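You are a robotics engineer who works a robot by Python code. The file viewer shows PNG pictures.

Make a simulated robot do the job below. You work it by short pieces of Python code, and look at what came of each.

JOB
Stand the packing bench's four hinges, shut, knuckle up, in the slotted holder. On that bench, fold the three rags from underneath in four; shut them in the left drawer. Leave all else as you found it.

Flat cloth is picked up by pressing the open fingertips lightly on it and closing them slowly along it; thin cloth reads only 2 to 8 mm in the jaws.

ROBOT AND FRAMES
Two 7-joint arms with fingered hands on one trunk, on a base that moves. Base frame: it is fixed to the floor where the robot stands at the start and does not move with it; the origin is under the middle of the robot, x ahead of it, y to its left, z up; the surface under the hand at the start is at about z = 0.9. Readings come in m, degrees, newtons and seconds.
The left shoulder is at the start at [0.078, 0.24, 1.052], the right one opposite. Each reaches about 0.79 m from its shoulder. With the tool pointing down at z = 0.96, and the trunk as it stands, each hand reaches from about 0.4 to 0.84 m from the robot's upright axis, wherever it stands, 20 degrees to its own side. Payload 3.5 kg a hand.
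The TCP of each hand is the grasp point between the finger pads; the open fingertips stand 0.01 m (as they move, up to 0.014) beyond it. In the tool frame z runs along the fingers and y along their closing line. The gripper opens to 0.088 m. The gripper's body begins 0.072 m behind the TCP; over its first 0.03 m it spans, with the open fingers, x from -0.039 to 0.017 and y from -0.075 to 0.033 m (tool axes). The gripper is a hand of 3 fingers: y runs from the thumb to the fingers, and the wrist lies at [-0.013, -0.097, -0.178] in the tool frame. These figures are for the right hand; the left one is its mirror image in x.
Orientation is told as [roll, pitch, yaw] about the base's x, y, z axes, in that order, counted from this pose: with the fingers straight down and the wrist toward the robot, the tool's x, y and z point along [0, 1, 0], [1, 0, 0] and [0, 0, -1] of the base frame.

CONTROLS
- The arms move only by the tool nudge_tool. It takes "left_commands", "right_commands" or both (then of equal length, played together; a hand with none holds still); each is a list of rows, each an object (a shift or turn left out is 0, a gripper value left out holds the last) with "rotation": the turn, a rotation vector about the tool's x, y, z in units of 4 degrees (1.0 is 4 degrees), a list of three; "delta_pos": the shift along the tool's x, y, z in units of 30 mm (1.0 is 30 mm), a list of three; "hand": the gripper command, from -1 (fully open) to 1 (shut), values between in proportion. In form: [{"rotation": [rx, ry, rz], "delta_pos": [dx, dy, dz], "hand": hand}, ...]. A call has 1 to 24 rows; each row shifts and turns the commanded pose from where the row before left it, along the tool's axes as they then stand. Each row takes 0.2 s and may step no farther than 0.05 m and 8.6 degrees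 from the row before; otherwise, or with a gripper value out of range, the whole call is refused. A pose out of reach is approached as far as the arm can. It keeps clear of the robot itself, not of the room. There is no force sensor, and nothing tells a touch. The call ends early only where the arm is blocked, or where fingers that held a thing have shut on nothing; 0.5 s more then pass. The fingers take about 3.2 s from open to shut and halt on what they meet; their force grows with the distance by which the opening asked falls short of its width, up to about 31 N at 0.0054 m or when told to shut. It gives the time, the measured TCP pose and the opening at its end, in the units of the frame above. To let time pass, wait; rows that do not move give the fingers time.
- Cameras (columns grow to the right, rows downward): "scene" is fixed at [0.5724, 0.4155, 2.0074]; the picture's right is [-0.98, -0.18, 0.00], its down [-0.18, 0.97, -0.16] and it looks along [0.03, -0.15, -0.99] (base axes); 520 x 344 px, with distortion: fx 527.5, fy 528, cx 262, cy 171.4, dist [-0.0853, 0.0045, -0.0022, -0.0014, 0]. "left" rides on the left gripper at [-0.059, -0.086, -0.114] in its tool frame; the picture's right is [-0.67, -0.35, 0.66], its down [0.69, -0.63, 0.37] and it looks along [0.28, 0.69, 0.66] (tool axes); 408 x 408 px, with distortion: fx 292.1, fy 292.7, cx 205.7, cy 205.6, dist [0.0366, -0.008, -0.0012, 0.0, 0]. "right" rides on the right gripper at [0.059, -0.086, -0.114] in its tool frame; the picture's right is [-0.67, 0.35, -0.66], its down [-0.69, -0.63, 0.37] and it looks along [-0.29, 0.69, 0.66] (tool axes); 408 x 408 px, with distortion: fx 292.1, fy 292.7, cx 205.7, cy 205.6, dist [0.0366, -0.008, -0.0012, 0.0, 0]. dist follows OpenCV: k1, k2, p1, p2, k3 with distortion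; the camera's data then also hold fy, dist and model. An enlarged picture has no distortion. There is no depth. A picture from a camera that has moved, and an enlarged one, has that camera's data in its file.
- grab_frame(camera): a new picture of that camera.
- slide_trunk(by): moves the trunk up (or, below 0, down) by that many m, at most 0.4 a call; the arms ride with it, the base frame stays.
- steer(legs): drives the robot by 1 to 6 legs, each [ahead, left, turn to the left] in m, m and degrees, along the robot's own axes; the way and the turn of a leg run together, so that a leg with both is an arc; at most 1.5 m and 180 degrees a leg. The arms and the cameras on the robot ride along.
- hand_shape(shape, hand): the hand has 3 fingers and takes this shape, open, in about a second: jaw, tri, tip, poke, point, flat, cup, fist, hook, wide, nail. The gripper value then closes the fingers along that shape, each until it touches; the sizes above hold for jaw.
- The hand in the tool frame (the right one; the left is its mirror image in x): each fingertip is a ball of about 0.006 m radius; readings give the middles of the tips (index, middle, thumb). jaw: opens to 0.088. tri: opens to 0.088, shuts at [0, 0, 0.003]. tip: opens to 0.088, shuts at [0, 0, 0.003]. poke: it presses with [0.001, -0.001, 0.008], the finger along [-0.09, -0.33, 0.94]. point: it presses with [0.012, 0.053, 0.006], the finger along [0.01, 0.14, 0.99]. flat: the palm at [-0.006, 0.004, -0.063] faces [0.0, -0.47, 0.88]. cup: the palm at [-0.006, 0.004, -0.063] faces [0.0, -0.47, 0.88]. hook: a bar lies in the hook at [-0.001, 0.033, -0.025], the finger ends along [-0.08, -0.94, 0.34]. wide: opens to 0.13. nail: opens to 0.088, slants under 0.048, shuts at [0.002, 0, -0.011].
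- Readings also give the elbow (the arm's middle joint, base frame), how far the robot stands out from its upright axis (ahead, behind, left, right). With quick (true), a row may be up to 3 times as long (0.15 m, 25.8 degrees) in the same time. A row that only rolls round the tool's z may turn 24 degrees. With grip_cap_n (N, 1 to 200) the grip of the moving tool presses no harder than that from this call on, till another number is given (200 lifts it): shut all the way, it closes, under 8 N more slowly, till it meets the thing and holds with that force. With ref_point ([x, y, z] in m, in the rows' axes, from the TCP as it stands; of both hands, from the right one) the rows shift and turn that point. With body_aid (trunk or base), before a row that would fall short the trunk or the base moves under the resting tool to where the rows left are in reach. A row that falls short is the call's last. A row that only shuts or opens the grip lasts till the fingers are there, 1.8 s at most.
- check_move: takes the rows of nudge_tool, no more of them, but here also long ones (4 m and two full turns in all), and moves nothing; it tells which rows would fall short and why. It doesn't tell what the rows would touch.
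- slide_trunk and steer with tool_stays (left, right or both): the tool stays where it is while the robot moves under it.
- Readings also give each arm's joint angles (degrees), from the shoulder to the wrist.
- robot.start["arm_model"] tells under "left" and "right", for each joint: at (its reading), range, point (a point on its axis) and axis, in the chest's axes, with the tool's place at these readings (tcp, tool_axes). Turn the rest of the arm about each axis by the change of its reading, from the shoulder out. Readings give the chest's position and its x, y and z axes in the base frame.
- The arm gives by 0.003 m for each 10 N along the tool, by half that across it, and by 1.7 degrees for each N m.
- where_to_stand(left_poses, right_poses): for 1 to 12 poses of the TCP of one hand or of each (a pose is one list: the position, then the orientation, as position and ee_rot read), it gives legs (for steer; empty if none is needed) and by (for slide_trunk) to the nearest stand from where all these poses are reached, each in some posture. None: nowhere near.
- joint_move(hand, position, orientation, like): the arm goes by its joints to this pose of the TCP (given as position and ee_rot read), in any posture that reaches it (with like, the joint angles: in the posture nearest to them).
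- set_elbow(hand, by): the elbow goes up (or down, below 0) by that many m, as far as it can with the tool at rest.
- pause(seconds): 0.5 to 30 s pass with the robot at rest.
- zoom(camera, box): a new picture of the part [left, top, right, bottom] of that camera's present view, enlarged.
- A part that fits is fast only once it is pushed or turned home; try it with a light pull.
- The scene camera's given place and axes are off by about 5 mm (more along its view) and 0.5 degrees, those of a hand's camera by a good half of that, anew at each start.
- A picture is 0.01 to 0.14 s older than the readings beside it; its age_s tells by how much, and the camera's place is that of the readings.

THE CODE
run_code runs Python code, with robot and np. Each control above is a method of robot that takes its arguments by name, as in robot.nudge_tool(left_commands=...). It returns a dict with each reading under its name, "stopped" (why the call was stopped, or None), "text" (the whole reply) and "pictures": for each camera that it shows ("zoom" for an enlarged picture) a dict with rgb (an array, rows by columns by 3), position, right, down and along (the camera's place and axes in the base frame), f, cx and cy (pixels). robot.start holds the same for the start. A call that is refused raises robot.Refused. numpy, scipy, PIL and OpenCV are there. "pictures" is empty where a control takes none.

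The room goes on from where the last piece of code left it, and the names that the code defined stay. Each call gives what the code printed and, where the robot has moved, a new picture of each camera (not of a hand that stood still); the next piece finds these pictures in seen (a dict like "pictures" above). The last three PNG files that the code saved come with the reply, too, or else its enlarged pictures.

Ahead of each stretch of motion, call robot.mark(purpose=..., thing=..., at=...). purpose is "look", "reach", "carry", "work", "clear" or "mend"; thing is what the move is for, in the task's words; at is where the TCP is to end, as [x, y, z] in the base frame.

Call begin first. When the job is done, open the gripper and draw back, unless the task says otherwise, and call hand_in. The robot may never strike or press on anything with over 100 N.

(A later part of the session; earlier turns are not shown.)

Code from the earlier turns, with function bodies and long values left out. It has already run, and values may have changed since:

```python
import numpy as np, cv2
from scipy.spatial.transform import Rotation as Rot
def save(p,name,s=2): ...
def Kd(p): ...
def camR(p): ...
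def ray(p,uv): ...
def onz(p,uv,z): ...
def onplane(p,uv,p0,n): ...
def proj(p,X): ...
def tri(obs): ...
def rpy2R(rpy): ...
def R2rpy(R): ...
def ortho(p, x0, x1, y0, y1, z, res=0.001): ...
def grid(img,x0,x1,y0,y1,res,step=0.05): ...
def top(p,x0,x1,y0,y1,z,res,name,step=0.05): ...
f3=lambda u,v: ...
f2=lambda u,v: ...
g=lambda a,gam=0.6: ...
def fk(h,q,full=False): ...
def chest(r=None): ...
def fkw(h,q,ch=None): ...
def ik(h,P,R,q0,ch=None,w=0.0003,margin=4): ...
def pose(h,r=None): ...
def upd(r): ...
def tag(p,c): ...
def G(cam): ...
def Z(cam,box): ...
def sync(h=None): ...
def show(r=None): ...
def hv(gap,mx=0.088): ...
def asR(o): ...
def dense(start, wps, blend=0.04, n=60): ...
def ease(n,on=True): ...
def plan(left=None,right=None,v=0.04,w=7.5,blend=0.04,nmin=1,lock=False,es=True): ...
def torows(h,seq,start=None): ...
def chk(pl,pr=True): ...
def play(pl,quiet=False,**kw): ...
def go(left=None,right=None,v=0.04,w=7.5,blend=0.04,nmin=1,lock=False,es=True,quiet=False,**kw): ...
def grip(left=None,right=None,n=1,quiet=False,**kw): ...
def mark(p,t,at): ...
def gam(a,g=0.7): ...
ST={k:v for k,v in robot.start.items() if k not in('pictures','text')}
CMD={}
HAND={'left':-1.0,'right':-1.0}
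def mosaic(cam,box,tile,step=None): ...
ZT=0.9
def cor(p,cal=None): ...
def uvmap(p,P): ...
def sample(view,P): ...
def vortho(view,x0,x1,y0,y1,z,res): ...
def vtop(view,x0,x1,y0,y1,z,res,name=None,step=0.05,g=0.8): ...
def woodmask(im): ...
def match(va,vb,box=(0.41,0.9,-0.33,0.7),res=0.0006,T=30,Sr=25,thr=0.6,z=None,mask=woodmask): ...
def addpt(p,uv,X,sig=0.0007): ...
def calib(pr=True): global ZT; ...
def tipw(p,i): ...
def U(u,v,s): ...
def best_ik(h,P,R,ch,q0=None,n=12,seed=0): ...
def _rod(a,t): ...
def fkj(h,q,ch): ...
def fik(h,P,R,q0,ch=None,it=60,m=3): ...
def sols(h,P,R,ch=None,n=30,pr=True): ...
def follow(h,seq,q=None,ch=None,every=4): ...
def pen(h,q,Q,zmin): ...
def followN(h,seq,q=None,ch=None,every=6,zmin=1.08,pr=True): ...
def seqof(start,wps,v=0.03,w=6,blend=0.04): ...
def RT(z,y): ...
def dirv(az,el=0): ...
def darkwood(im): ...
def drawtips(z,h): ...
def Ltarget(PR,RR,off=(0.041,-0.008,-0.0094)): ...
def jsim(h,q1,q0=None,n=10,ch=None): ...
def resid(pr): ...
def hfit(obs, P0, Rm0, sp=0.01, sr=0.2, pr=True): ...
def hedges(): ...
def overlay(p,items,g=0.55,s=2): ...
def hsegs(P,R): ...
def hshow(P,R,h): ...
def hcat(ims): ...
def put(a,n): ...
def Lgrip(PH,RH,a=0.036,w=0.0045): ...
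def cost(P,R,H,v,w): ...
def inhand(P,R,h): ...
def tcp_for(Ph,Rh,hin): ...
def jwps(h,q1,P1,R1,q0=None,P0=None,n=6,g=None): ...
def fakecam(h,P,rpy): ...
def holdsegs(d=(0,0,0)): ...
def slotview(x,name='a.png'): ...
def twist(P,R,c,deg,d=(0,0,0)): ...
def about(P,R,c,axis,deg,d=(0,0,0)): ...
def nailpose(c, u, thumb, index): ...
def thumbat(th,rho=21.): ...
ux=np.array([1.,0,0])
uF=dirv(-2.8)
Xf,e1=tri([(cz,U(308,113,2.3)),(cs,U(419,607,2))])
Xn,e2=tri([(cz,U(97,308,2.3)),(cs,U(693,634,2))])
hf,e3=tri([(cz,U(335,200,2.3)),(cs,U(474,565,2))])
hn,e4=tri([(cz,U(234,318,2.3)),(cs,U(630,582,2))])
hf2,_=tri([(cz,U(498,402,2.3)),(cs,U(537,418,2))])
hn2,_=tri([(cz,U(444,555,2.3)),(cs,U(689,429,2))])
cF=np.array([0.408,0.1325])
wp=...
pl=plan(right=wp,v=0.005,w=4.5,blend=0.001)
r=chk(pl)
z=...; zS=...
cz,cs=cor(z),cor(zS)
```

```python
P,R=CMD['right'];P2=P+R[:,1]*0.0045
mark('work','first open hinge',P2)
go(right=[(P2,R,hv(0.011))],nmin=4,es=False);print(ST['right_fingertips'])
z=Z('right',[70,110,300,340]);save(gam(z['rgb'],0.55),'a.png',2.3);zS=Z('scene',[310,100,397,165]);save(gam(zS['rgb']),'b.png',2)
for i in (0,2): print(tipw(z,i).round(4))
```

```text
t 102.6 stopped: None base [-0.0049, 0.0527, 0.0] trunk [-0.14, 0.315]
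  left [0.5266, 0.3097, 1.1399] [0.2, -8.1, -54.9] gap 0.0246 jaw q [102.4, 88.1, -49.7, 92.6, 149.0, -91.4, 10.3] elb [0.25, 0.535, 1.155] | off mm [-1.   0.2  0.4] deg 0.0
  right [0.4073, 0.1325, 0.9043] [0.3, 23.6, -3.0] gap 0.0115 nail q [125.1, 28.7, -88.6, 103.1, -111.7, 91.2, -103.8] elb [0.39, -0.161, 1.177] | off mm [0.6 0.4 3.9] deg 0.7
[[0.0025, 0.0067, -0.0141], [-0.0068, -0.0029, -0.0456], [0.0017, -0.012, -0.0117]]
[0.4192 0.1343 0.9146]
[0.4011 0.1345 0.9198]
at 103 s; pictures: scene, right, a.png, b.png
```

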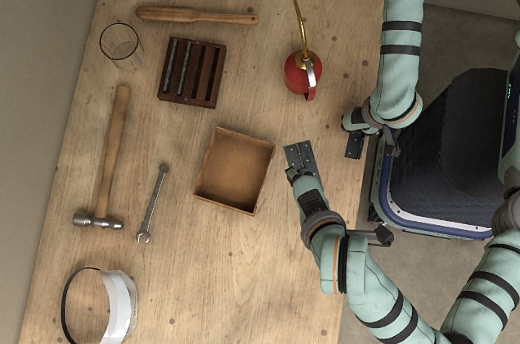

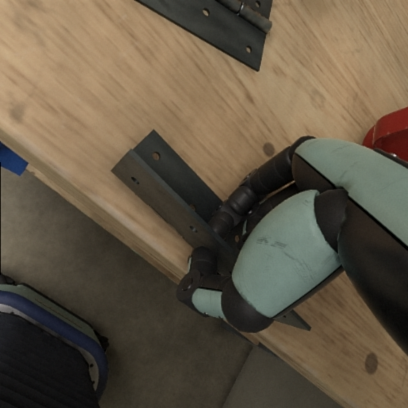

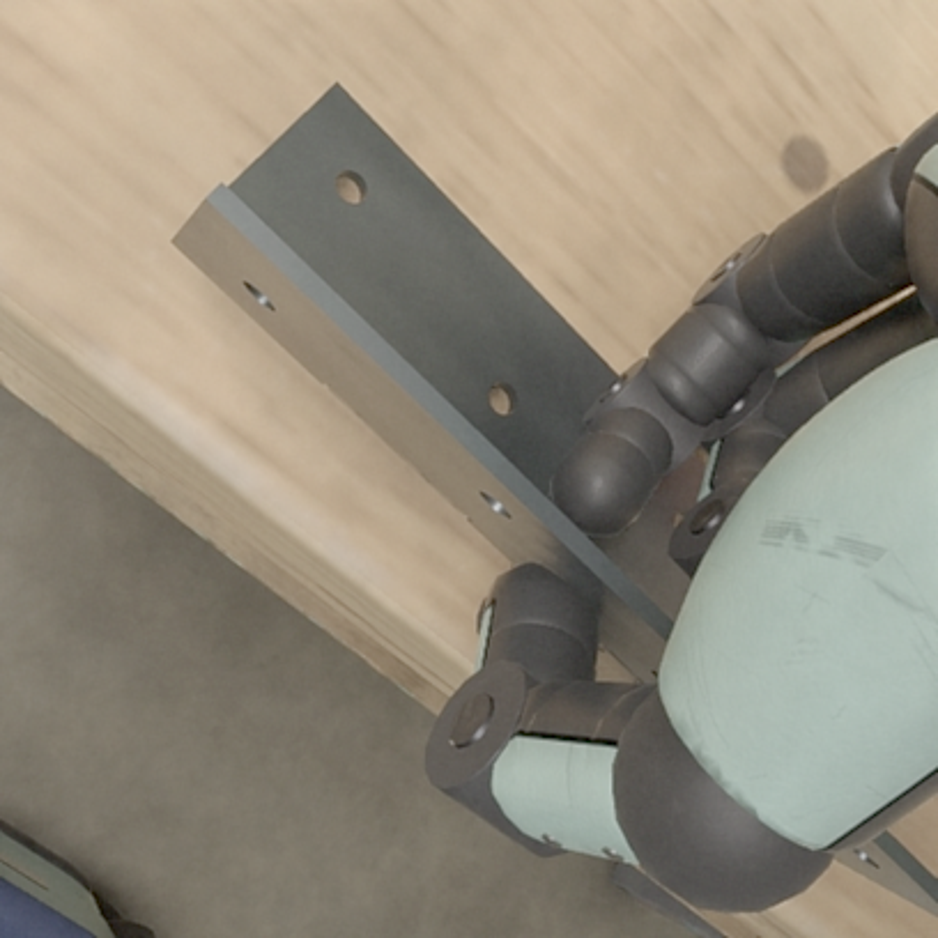

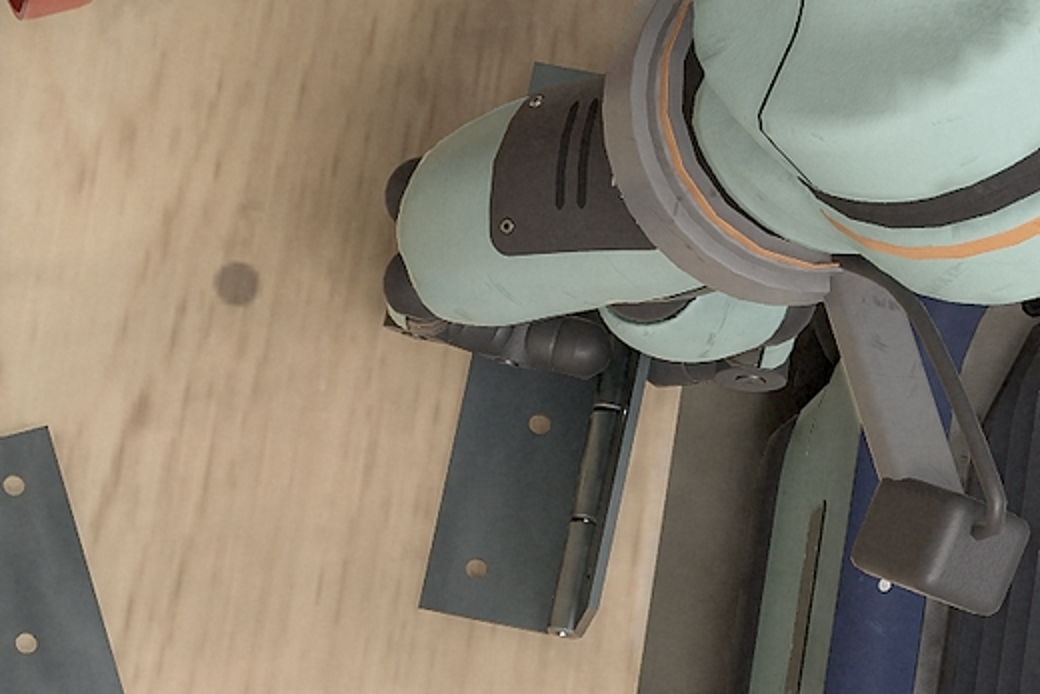

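```python
def thumbpose(c,u,th,tilt,d=57.5):
    t=np.radians(tilt);return nailpose(c,u,th,(th[0]+d*np.cos(t),th[1]-d*np.sin(t)))
cF=np.array([0.4085,0.1325])
wp=[thumbpose(cF,uF,(-8,21),15,25),thumbpose(cF,uF,(-8,26),11,42),thumbpose(cF,uF,(-6.5,29),10)]
wp+=[thumbpose(cF,uF,thumbat(t,r_),tl) for t,r_,tl in((105,25.5,10),(120,23.5,10),(135,22,9),(150,21,7),(165,20,4),(180,19,1.5))]
wp+=[thumbpose(cF,uF,(19,10.3),0)]
pl=plan(right=wp,v=0.005,w=4.5,blend=0.001);print(len(pl['right']));r=chk(pl)
if 'short' not in r['text']:
    mark('work','first open hinge',wp[-1][0]);play(pl);print(ST['right_fingertips'])
    z=Z('right',[70,110,300,380]);save(gam(z['rgb'],0.55),'a.png',2.3);zS=Z('scene',[300,100,387,165]);save(gam(zS['rgb']),'b.png',2)
    for i in (0,2): print(tipw(z,i).round(4))
```

```text
15
every row is in reach
right fingertips at the last pose, as now bent (base frame): [[0.462, 0.132, 0.914], [0.453, 0.122, 0.948], [0.445, 0.132, 0.912]]
t 106.5 stopped: None base [-0.0049, 0.0527, 0.0] trunk [-0.14, 0.315]
  left [0.5274, 0.3097, 1.1396] [0.2, -8.1, -54.9] gap 0.0246 jaw q [102.5, 88.2, -49.7, 92.7, 149.0, -91.4, 10.4] elb [0.25, 0.535, 1.155] | off mm [-0.2  0.2  0.1] deg 0.0
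  right [0.4569, 0.1294, 0.9005] [0.2, 0.0, -2.7] gap 0.0444 nail q [131.9, 26.1, -97.8, 108.7, -132.1, 90.2, -89.2] elb [0.377, -0.14, 1.204] | off mm [ 0.2 -0.2  0.4] deg 0.2
[[-0.0005, 0.028, -0.0098], [-0.0072, -0.004, -0.0398], [-0.0002, -0.0292, -0.0114]]
[0.4848 0.1275 0.9103]
[0.4277 0.1305 0.9119]
at 107 s; pictures: scene, right, a.png, b.png
```

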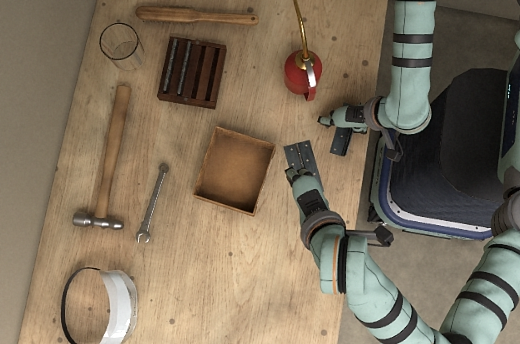

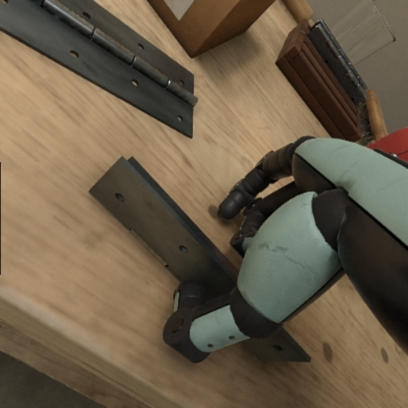

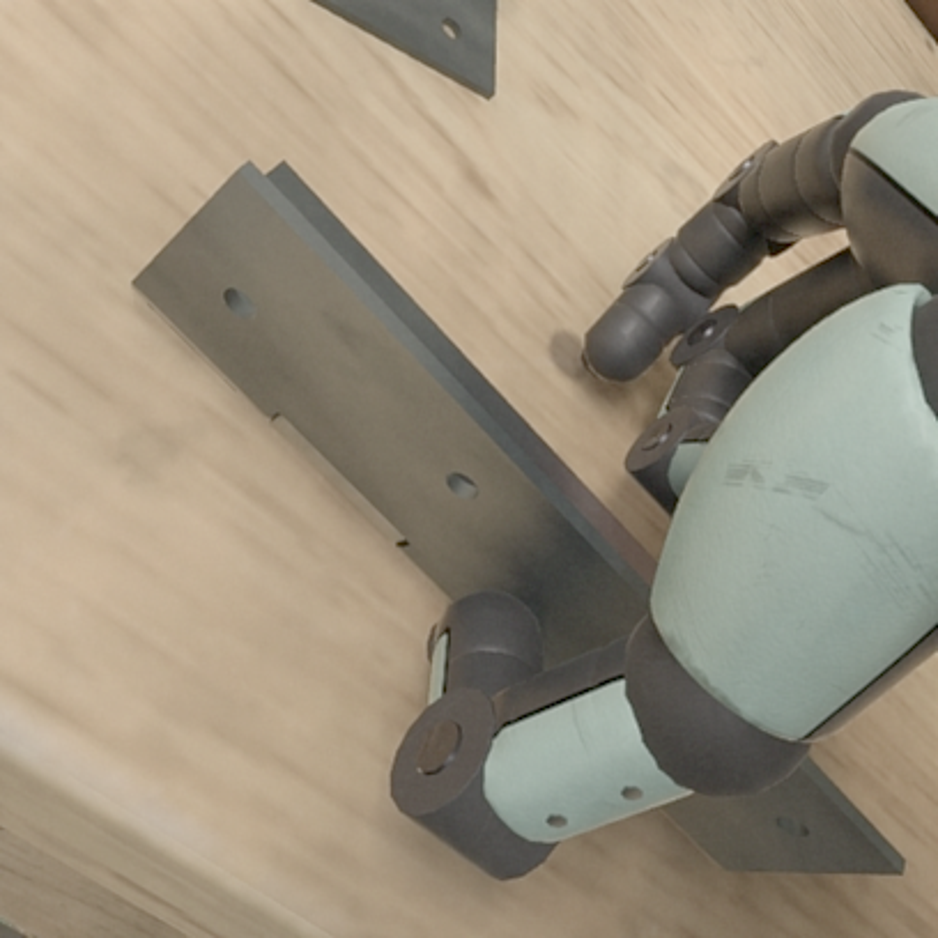

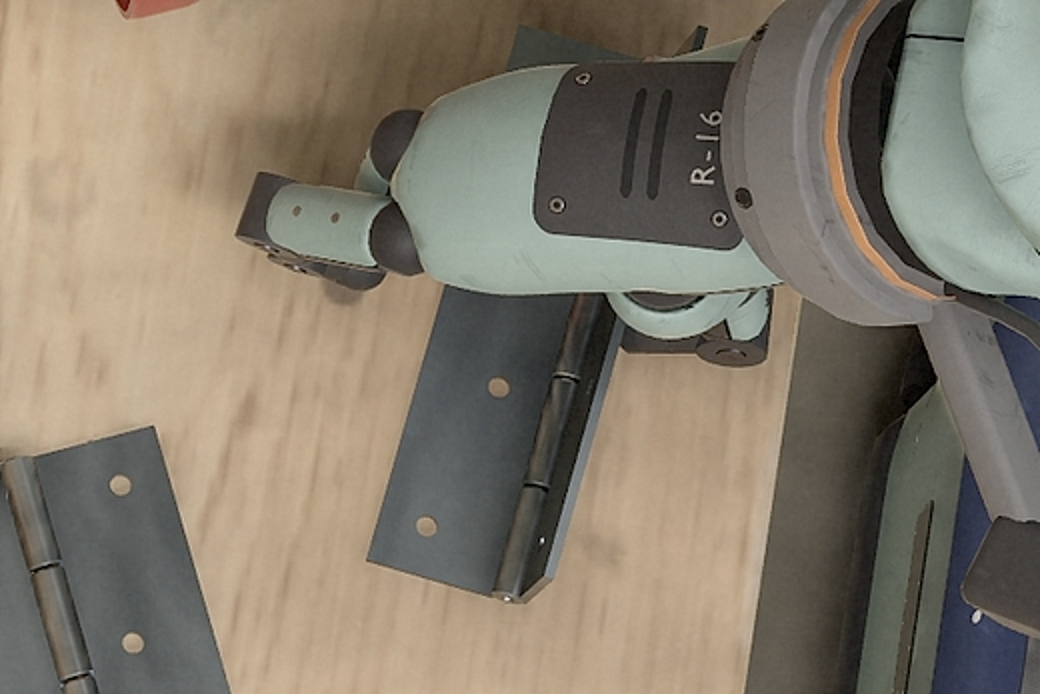

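```python
cz,cs=cor(z),cor(zS)
pts={}
for n,a,b in(('far corner',(284,161),(367,560)),('top corner in',(266,174),(547,577)),('top corner out',(249,161),(554,578)),('top right',(904,863),(698,27)),('idx DIP',(648,262),(296,268))):
    X,e=tri([(cz,U(*a,2.3)),(cs,U(*b,2))]);pts[n]=X;print(n,(X-[0,0,ZT]).round(4),round(e[0],4),(z['R'].T@(X-z['tcp'])).round(4))
print(onz(cs,[U(367,560,2),U(519,27,2)],ZT+0.002).round(4),onz(cs,U(507,598,2),ZT+0.003).round(4))
zc=Z('left',[270,70,408,208]);zs2=Z('scene',[260,45,347,110])
put(hcat([overlay(zc,[],s=2,g=0.8),overlay(zs2,[],s=2,g=0.8)]),'a.png')
```

```text
far corner [0.4729 0.186  0.0024] 0.0001 [ 0.0573  0.0133 -0.0023]
top corner in [0.441  0.1888 0.0332] 0.001 [ 0.0587 -0.0187 -0.0331]
top corner out [0.4397 0.19   0.0347] 0.0002 [ 0.0598 -0.02   -0.0346]
top right [0.4279 0.0757 0.0322] 0.0001 [-0.0549 -0.0264 -0.0326]
idx DIP [0.4971 0.1334 0.0171] 0.0001 [ 0.006   0.04   -0.0172]
[[0.4728 0.186  0.9026]
 [0.4594 0.0722 0.9026]] [0.4443 0.189  0.9036]
at 107 s; pictures: a.png
```

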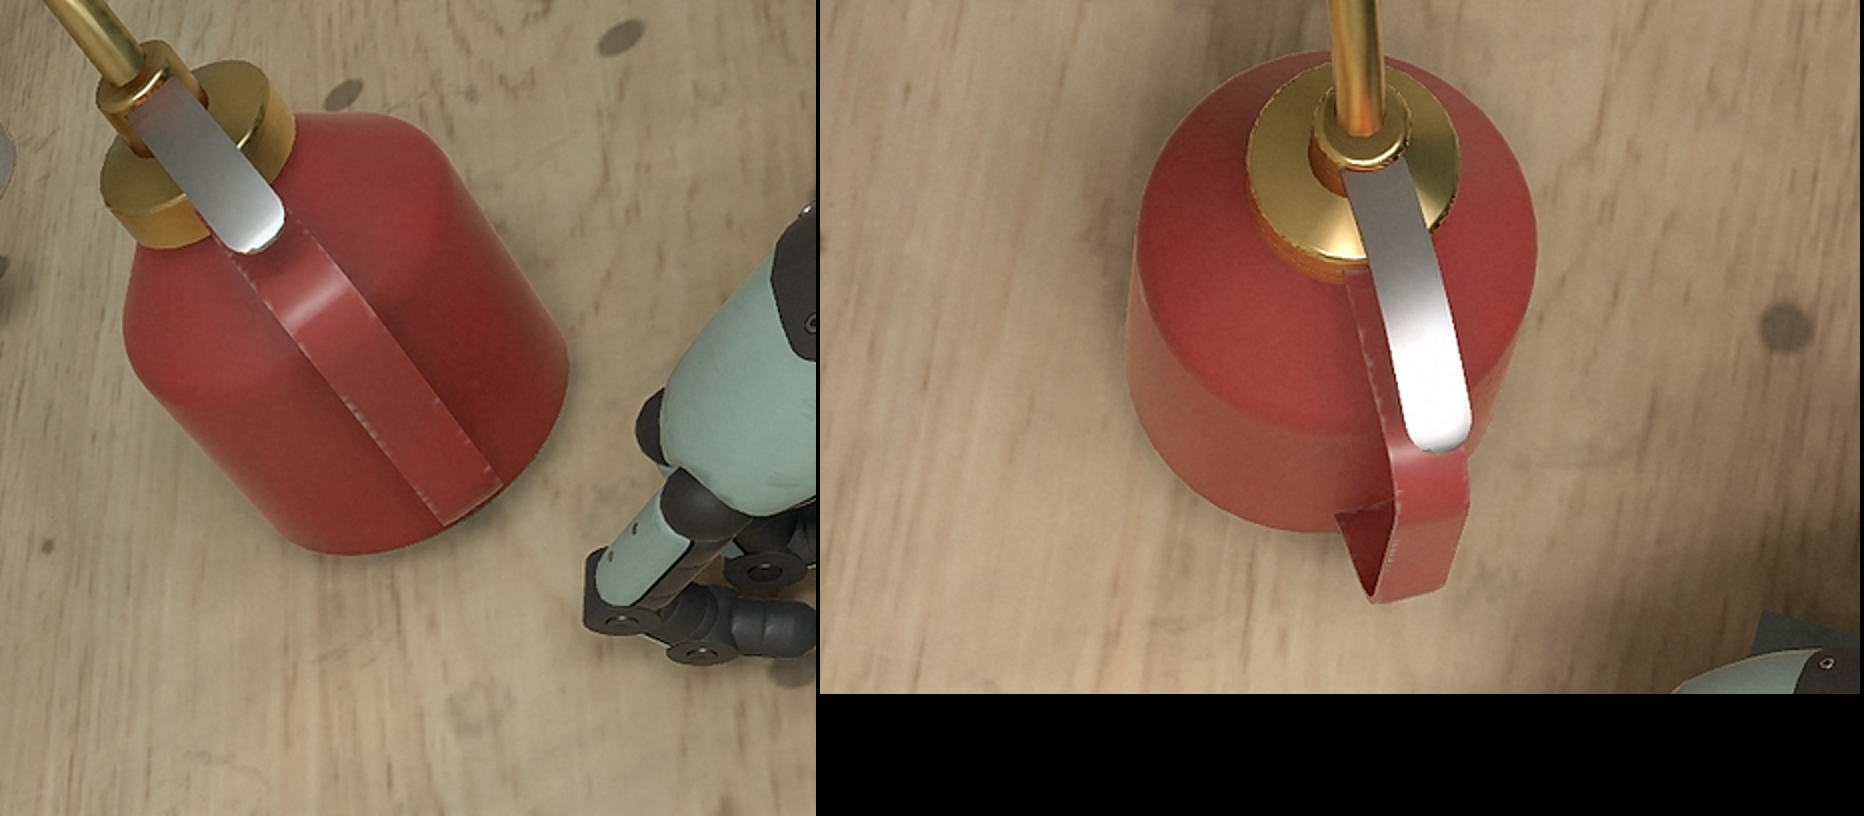

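```python
def jawpose(c,u,thumb,index):
    u=np.array(u,float);a=np.cross([0,0,1.],u)
    T=np.array([c[0],c[1],ZT])+u*thumb[0]/1000+[0,0,thumb[1]/1000];I=np.array([c[0],c[1],ZT])+u*index[0]/1000+[0,0,index[1]/1000]
    y=(I-T)/np.linalg.norm(I-T);R=np.array([a,y,np.cross(a,y)]).T
    return (T+I)/2-R@np.array([0.0,-0.0004,0.0032]),R,hv(np.linalg.norm(I-T)-0.0127)
P,R=CMD['right'];mark('mend','first open hinge',P+[-0.008,0.008,0.028])
go(right=[(P+[-0.003,0,0.004],R),(P+[-0.008,0.008,0.028],rpy2R([0,8,-5]))],v=0.012,quiet=True)
r=upd(robot.hand_shape(shape='jaw',hand='right'));HAND['right']=-1.0
uF=dirv(-6.0);cF=np.array([0.4375,0.1325])+np.array([0.0008,0.007])
wp=[jawpose(cF,uF,(-22,34),(40,14)),jawpose(cF,uF,(-14,27.5),(36.5,4.8))]
go(right=wp,v=0.008,w=4.5,blend=0.002);print(ST['right_fingertips'])
z=Z('right',[70,110,300,380]);save(gam(z['rgb'],0.55),'a.png',2.3);zS=Z('scene',[300,100,387,165]);save(gam(zS['rgb']),'b.png',2)
for i in (0,1,2): print((tipw(z,i)-[0,0,ZT]).round(4))
```

```text
t 110.9 stopped: None base [-0.0049, 0.0527, 0.0] trunk [-0.14, 0.315]
  left [0.5273, 0.3097, 1.1395] [0.2, -8.1, -54.9] gap 0.0246 jaw q [102.5, 88.2, -49.7, 92.8, 149.0, -91.4, 10.4] elb [0.25, 0.535, 1.155] | off mm [-0.3  0.2  0. ] deg 0.0
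  right [0.451, 0.1384, 0.9202] [0.2, 24.4, -5.7] gap 0.0366 jaw q [126.3, 27.6, -89.9, 92.5, -107.9, 92.1, -111.7] elb [0.388, -0.154, 1.181] | off mm [-0.2  0.3  0.7] deg 0.3
[[0.0054, 0.0231, 0.003], [-0.009, 0.0244, 0.0027], [0.0001, -0.0229, 0.0016]]
[0.4712 0.1418 0.0073]
[0.4711 0.1274 0.007 ]
[0.4296 0.1406 0.0276]
at 111 s; pictures: scene, right, a.png, b.png
```

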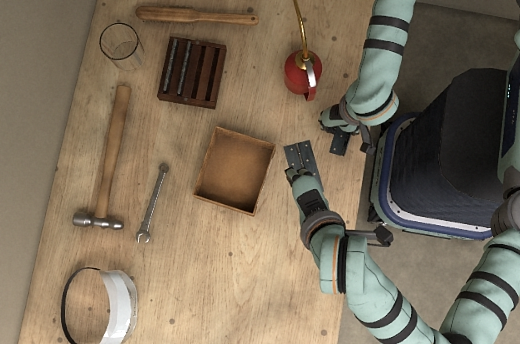

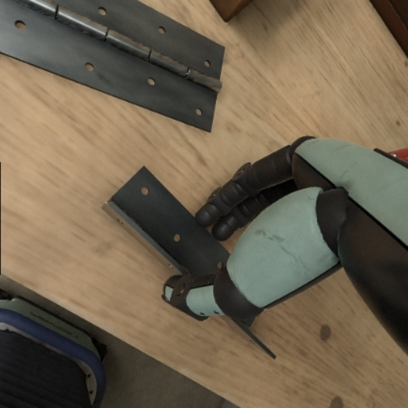

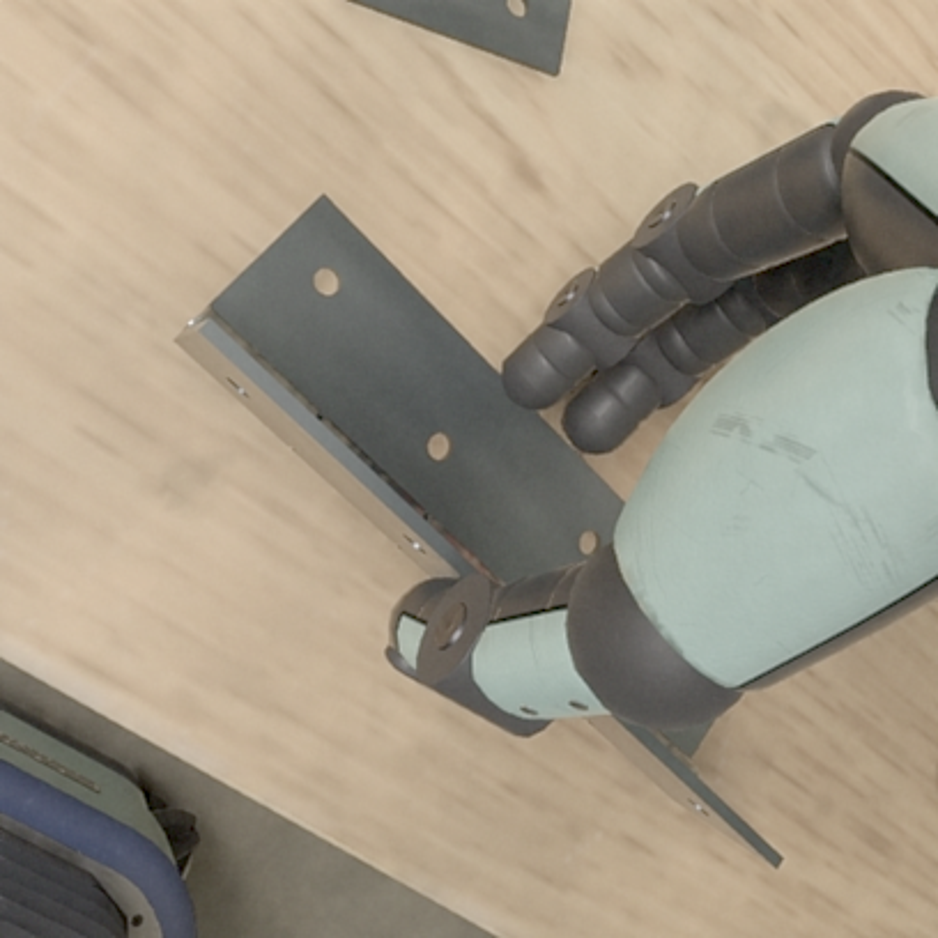

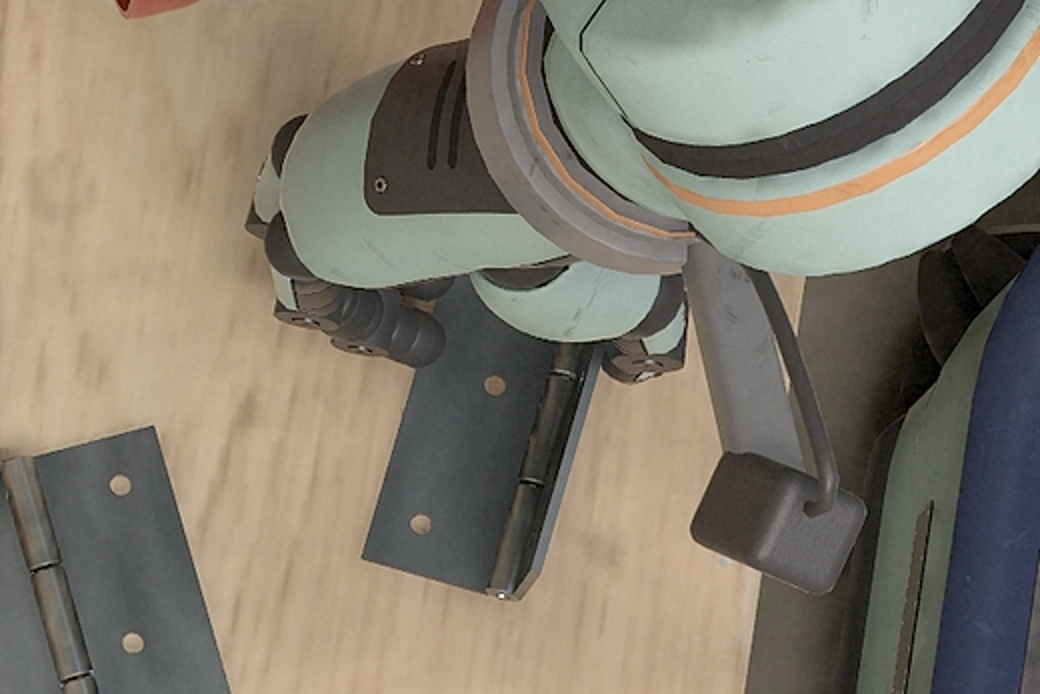

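```python
cF=cF+uF*0.001
wp=[jawpose(cF,uF,(-10,26),(34,3.8)),jawpose(cF,uF,(-1,24.5),(33.5,3.8)),jawpose(cF,uF,(5,21),(33.5,3.8)),jawpose(cF,uF,(10,17),(33.5,3.8))]
mark('work','first open hinge',wp[-1][0]);go(right=wp,v=0.003,w=3,blend=0.001,nmin=8,grip_cap_n=10);print(ST['right_fingertips'])
z=Z('right',[70,110,300,380]);save(gam(z['rgb'],0.55),'a.png',2.3);zS=Z('scene',[300,100,387,165]);save(gam(zS['rgb']),'b.png',2)
for i in (0,1,2): print((tipw(z,i)-[0,0,ZT]).round(4))
```

```text
Traceback (most recent call last):
  File "code69", line 2, in <module>
    cF=cF+uF*0.001
       ~~^~~~~~~~~
ValueError: operands could not be broadcast together with shapes (2,) (3,)
at 111 s; pictures: none, as the robot has not moved
```

```python
cF=cF+uF[:2]*0.001
wp=[jawpose(cF,uF,(-10,26),(34,3.8)),jawpose(cF,uF,(-1,24.5),(33.5,3.8)),jawpose(cF,uF,(5,21),(33.5,3.8)),jawpose(cF,uF,(10,17),(33.5,3.8))]
mark('work','first open hinge',wp[-1][0]);go(right=wp,v=0.003,w=3,blend=0.001,nmin=8,grip_cap_n=10);print(ST['right_fingertips'])
z=Z('right',[70,110,300,380]);save(gam(z['rgb'],0.55),'a.png',2.3);zS=Z('scene',[300,100,387,165]);save(gam(zS['rgb']),'b.png',2)
for i in (0,1,2): print((tipw(z,i)-[0,0,ZT]).round(4))
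```

```text
t 113.2 stopped: None base [-0.0049, 0.0527, 0.0] trunk [-0.14, 0.315]
  left [0.5273, 0.3097, 1.1397] [0.2, -8.1, -54.9] gap 0.0246 jaw q [102.5, 88.2, -49.7, 92.7, 149.0, -91.4, 10.4] elb [0.25, 0.535, 1.155] | off mm [-0.3  0.2  0.2] deg 0.0
  right [0.4634, 0.1367, 0.9157] [0.0, 29.5, -6.0] gap 0.0198 jaw q [124.1, 26.9, -89.9, 86.3, -103.9, 93.0, -118.6] elb [0.393, -0.153, 1.17] | off mm [ 0.6 -0.2  2.1] deg 0.2
[[0.0045, 0.0128, 0.0025], [-0.0083, 0.0135, 0.0019], [0.0008, -0.0129, 0.0021]]
[0.4737 0.1401 0.0066]
[0.4733 0.1273 0.0068]
[0.4513 0.1388 0.0196]
at 113 s; pictures: scene, right, a.png, b.png
```

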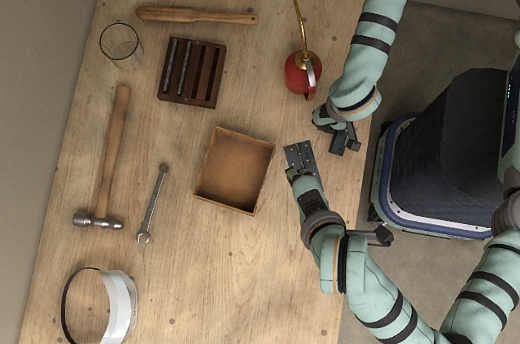

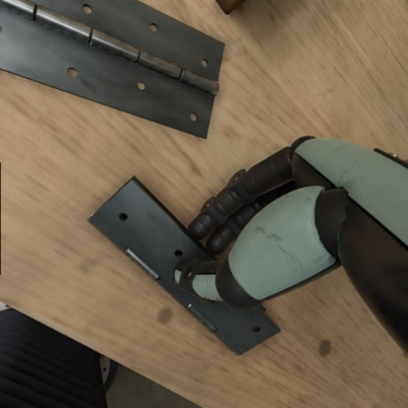

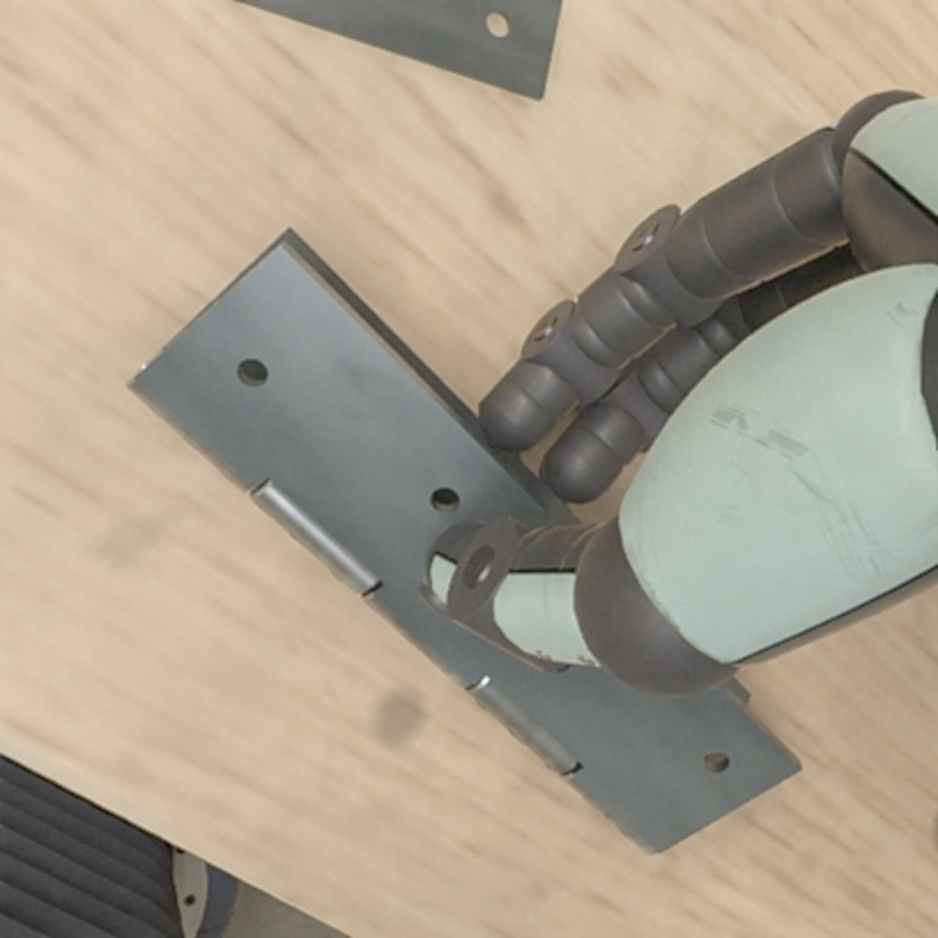

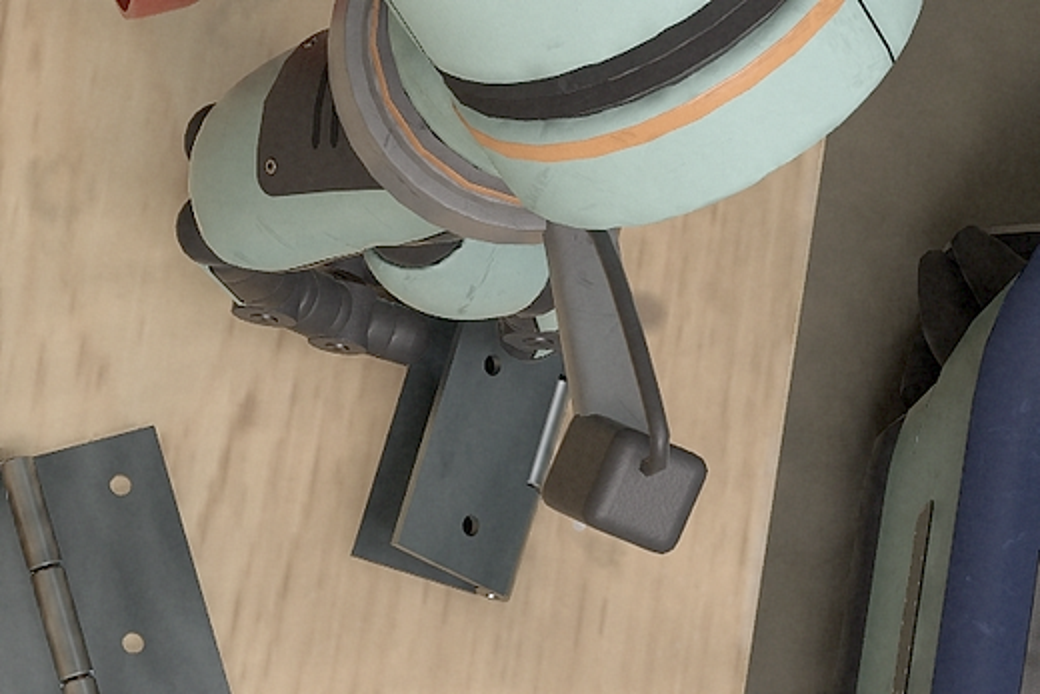

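```python
cF=cF+uF[:2]*0.0015
wp=[jawpose(cF,uF,(11,18.5),(42,8.5)),jawpose(cF,uF,(16,14),(50,9)),jawpose(cF,uF,(18,9.5),(54,10))]
mark('work','first open hinge',wp[-1][0]);go(right=wp,v=0.004,w=4,blend=0.001,nmin=7);print(ST['right_fingertips'])
z=Z('right',[70,110,300,380]);save(gam(z['rgb'],0.55),'a.png',2.3);zS=Z('scene',[300,100,387,165]);save(gam(zS['rgb']),'b.png',2)
for i in (0,1,2): print((tipw(z,i)-[0,0,ZT]).round(4))
```

```text
t 115.5 stopped: None base [-0.0049, 0.0527, 0.0] trunk [-0.14, 0.315]
  left [0.5265, 0.3095, 1.14] [0.2, -8.1, -54.9] gap 0.0246 jaw q [102.5, 88.1, -49.7, 92.6, 148.9, -91.4, 10.3] elb [0.251, 0.535, 1.155] | off mm [-1.1  0.   0.5] deg 0.0
  right [0.476, 0.136, 0.9173] [0.1, -0.8, -5.9] gap 0.0228 jaw q [133.1, 25.0, -97.6, 102.9, -129.7, 91.4, -92.2] elb [0.373, -0.133, 1.208] | off mm [-0.9  0.6  3.7] deg 0.1
[[0.0047, 0.0151, 0.003], [-0.009, 0.0157, 0.0027], [0.0003, -0.0162, 0.0026]]
[0.4915 0.1391 0.0139]
[0.4907 0.1254 0.0142]
[0.46   0.138  0.0138]
at 115 s; pictures: scene, right, a.png, b.png
```

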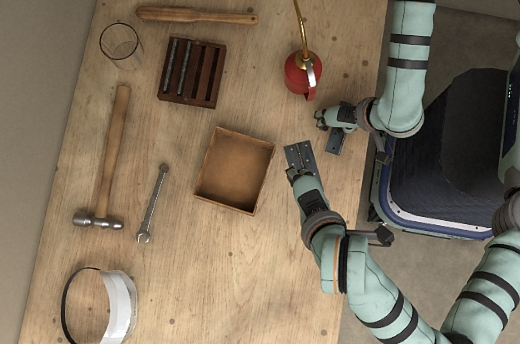

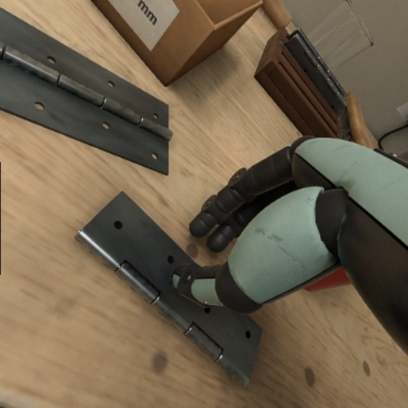

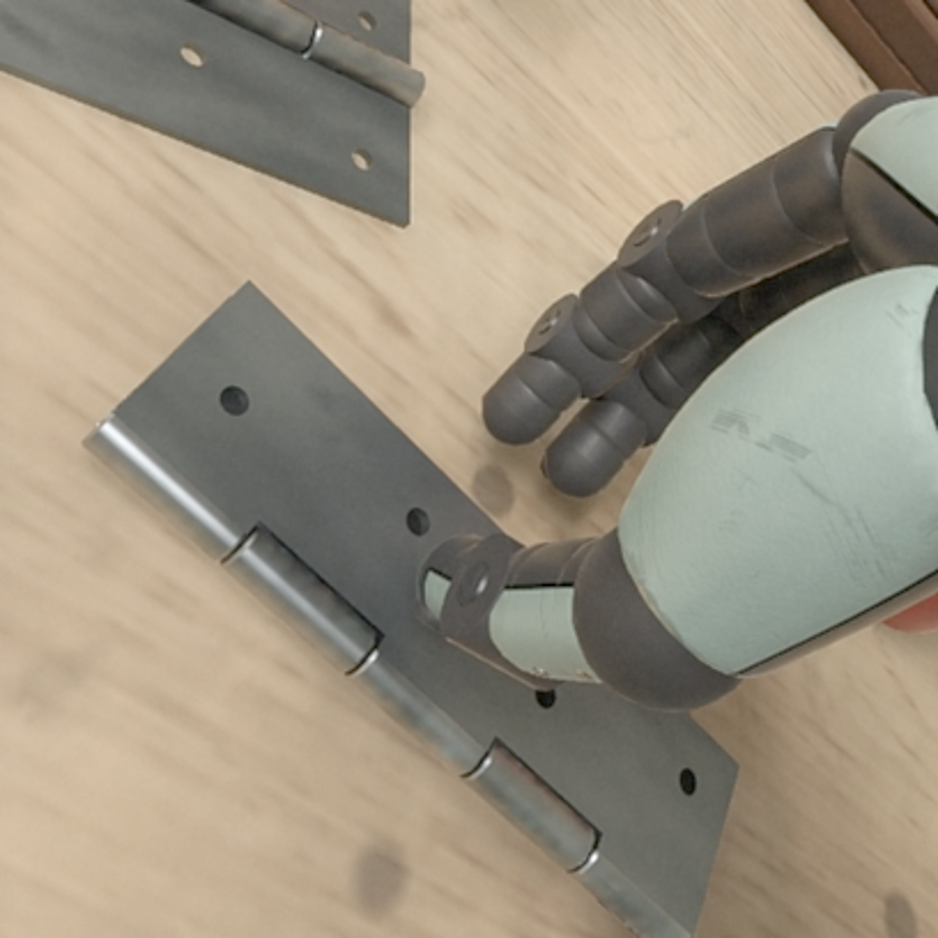

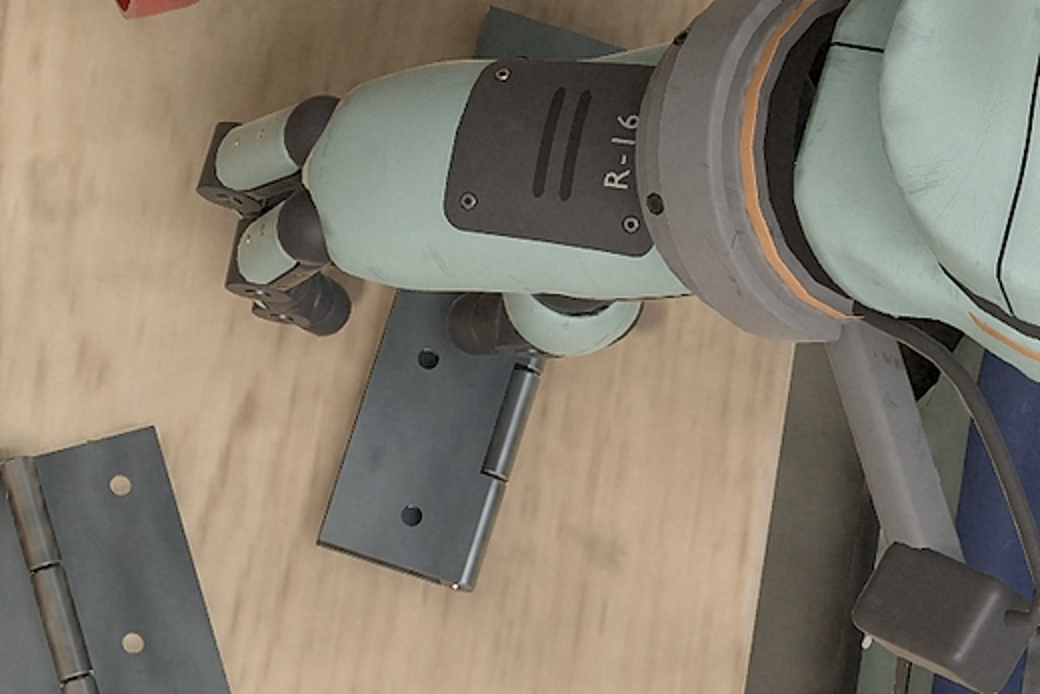

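```python
cB=np.array([0.521,0.230]);uB=dirv(24.8);aB=dirv(114.8)[:2]
P,R=CMD['right'];cb=cB+aB*0.001
pre=jawpose(cb,uB,(-42,22),(13,20));on=jawpose(cb,uB,(-42,9.5),(13,5.3))
mark('reach','second open hinge',on[0])
go(right=[(P+[0,0.005,0.022],R),pre,on],left=[([0.55,0.42,1.15],[0,-8,-45])],v=0.022,w=6,blend=0.015,quiet=True)
c1=np.array([0.503,0.276]);c2=np.array([0.445,0.276])
wp=[jawpose(c1,dirv(4),(-42,9.5),(13,5.3)),jawpose(c2,dirv(0),(-42,9.5),(13,5.3))]
mark('carry','second open hinge',wp[-1][0]);go(right=wp,v=0.012,w=4,blend=0.015);print(ST['right_fingertips'])
Rv=mosaic('right',[0,110,300,408],(140,140));vtop(Rv,0.38,0.51,0.19,0.36,ZT+0.002,0.00018,'a.png',step=0.01)
for i in (0,1,2): print((tipw(Rv[0],i)-[0,0,ZT]).round(4))
```

```text
t 120.4 stopped: None base [-0.0049, 0.0527, 0.0] trunk [-0.14, 0.315]
  left [0.5496, 0.4204, 1.1502] [-0.1, -8.0, -45.3] gap 0.0246 jaw q [101.0, 91.7, -49.3, 76.9, 151.4, -100.3, 5.4] elb [0.234, 0.544, 1.155] | off mm [-0.4  0.4  0.2] deg 0.3
  right [0.4675, 0.2754, 0.9143] [0.2, 3.9, 2.8] gap 0.043 jaw q [113.6, -1.4, -68.1, 69.4, -161.0, 115.0, -129.2] elb [0.371, -0.031, 1.08] | off mm [36.4 -0.6  3.1] deg 2.8
[[0.0048, 0.0266, 0.0035], [-0.0101, 0.029, 0.0033], [0.0001, -0.0274, 0.0021]]
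[0.4935 0.2815 0.0084]
[0.4967 0.2667 0.0084]
[0.44   0.2742 0.0134]
at 120 s; pictures: scene, right, left, a.png
```

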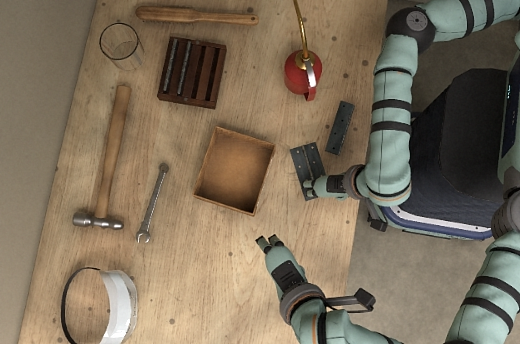

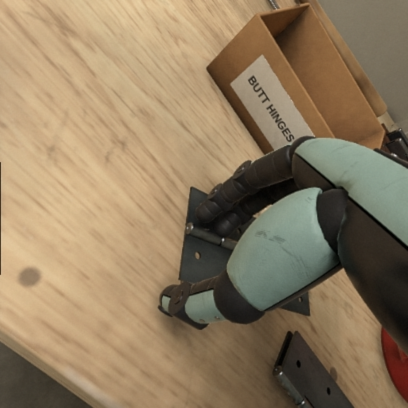

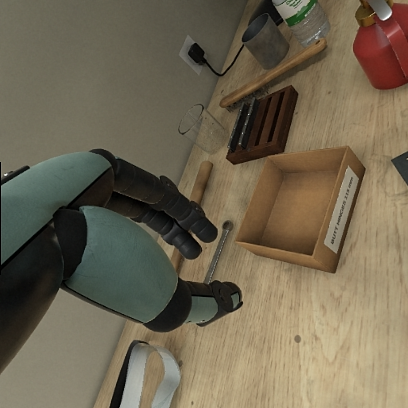

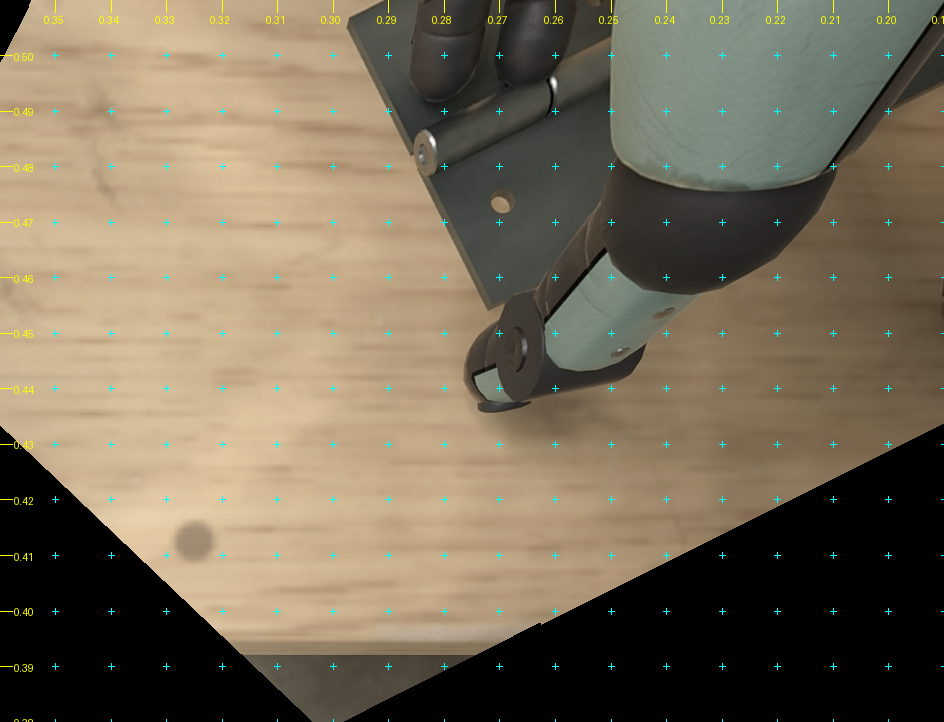

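```python
def play(pl,quiet=False,**kw):
    n=len(next(iter(pl.values())));k=int(np.ceil(n/24));b=np.round(np.linspace(0,n,k+1)).astype(int)
    for i in range(k):
        a={h+'_commands':torows(h,s[b[i]:b[i+1]]) for h,s in pl.items()}
        r=upd(robot.nudge_tool(**a,**kw));globals()['LAST']=r
        for h,s in pl.items():
            CMD[h]=[s[b[i+1]-1][0].copy(),s[b[i+1]-1][1].copy()];HAND[h]=s[b[i+1]-1][2]
        extra=[l for l in r['text'].split('\n') if l.split(':')[0] not in r]
        far=any(np.linalg.norm(pose(h)[0]-CMD[h][0])>0.012 or np.degrees(Rot.from_matrix(pose(h)[1]@CMD[h][1].T).magnitude())>4 for h in pl)
        if extra: print('NOTE',extra)
        if r['stopped'] or far or any('short' in l for l in extra):
            print('STOPPED/SHORT',r['stopped']); show(); sync(); raise RuntimeError('stopped')
    if not quiet: show()
    return r
sync('right');P,R=CMD['right'];print(P)
cB=np.array([0.5054,0.2326,ZT]);uB=dirv(25.6)
up=cB-uB*0.0122+[0,0,0.035]
mark('mend','second open hinge',up)
pl=plan(right=[(P+[0.002,0,0.018],R),(up,rpy2R([0,-1,25.6]))],v=0.02,w=6,blend=0.01);r=chk(pl)
```

```text
[0.4675 0.2754 0.9143]
every row is in reach
right fingertips at the last pose, as now bent (base frame): [[0.515, 0.243, 0.929], [0.523, 0.23, 0.93], [0.467, 0.215, 0.931]]
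at 120 s; pictures: scene
```

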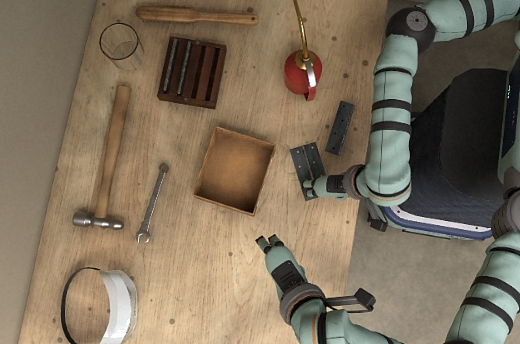

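```python
cE=[0.409,0.275]
ps=[(up,rpy2R([0,-2.5,25.6])),(up-[0,0,0.038],rpy2R([0,-2.5,25.6])),nailpose([0.49,0.275],dirv(5),(-34,7),(7.4,8)),nailpose([0.43,0.275],ux,(-34,7),(7.4,8)),nailpose(cE,ux,(-41,-11.5),(7.2,7.8)),nailpose(cE,ux,thumbat(8,22),(14.5,4.5)),nailpose(cE,ux,thumbat(65,22),(14.5,4.5))]
for by in(0.0,0.11):
    chb=(chest()[0]+[0,by,0],chest()[1]);print(by)
    for p in ps[1:6:1]:
        o=[s for s in sols('right',p[0],p[1],chb,n=25,pr=False) if s[0][5]>0 and s[0][4]<0 and s[0][2]<0]
        print('  ',[(s[0].round(0).astype(int).tolist(),round(s[1][3][2],2)) for s in o])
```

```text
0.0
   [([116, 17, -83, 89, -143, 82, -124], np.float64(1.11))]
   [([123, 1, -85, 72, -142, 96, -113], np.float64(1.12))]
   [([126, -1, -85, 79, -143, 105, -104], np.float64(1.13))]
   [([167, -15, -113, 87, -109, 73, -64], np.float64(1.23)), ([142, -8, -98, 87, -145, 105, -82], np.float64(1.17))]
   [([132, -3, -91, 84, -147, 106, -94], np.float64(1.15))]
0.11
   [([164, 10, -144, 109, -136, 11, -39], np.float64(1.3)), ([109, 37, -81, 110, -148, 85, -125], np.float64(1.11))]
   [([118, 22, -85, 100, -148, 100, -108], np.float64(1.13))]
   [([167, 6, -124, 107, -92, 45, -68], np.float64(1.29)), ([122, 19, -85, 108, -149, 110, -99], np.float64(1.15))]
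   [([143, 7, -103, 116, -150, 106, -69], np.float64(1.22))]
   [([130, 15, -94, 113, -152, 109, -85], np.float64(1.18))]
at 120 s; pictures: none, as the robot has not moved
```

```python
play(pl,quiet=True)
r=upd(robot.set_elbow(hand='right',by=0.07));sync('right')
r=upd(robot.hand_shape(shape='nail',hand='right'));HAND['right']=-1.0;show()
gB=cB-uB*0.0122;gB[2]=0.8965;RB=rpy2R([0,-2.5,25.6])
def slidepose(c,yaw): u=dirv(yaw);P=np.array([c[0],c[1],0.8965])-u*0.0122;return P,rpy2R([0,-2.5,yaw])
wp=[(gB,RB),slidepose([0.488,0.275],6),slidepose([0.409,0.276],0),nailpose(cE,ux,(-41,-11.5),(7.2,7.8))[:2],nailpose(cE,ux,thumbat(8,22),(14.5,4.5))[:2],nailpose(cE,ux,thumbat(65,22),(14.5,4.5))[:2]]
r=chk(plan(right=wp,v=0.015,w=5,blend=0.01))
Rv=mosaic('right',[0,110,300,408],(140,140));vtop(Rv,0.44,0.57,0.15,0.31,ZT+0.002,0.00018,'a.png',step=0.01);
```

```text
t 124.1 stopped: None base [-0.0049, 0.0527, 0.0] trunk [-0.14, 0.315]
  left [0.5497, 0.4204, 1.1501] [-0.1, -8.0, -45.3] gap 0.0246 jaw q [100.6, 91.7, -49.3, 77.0, 151.4, -100.0, 5.2] elb [0.233, 0.544, 1.156] | off mm [-0.3  0.4  0.1] deg 0.3
  right [0.4931, 0.2273, 0.9328] [-0.1, -0.6, 25.2] gap 0.083 nail q [131.4, 18.6, -94.5, 87.8, -121.4, 69.5, -117.9] elb [0.374, -0.102, 1.193] | off mm [-0.6  0.1  0.3] deg 0.0
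right hand would fall short: row 8, 9, 10, 11, 12, 13, 14, 15, 16, 17, 18, 19, 20, 21, 22, 23, 24 (row 8: the arm would meet the robot's body; short by 0.015 m and 1.0 degrees; the last pose is in reach with the trunk moved by 0.05 m; with body_aid the robot looks for a place from which the rows are in reach)
right fingertips at the last pose, as now bent (base frame): [[0.446, 0.274, 0.881], [0.414, 0.266, 0.936], [0.356, 0.274, 0.923]]
at 124 s; pictures: scene, right, a.png
```

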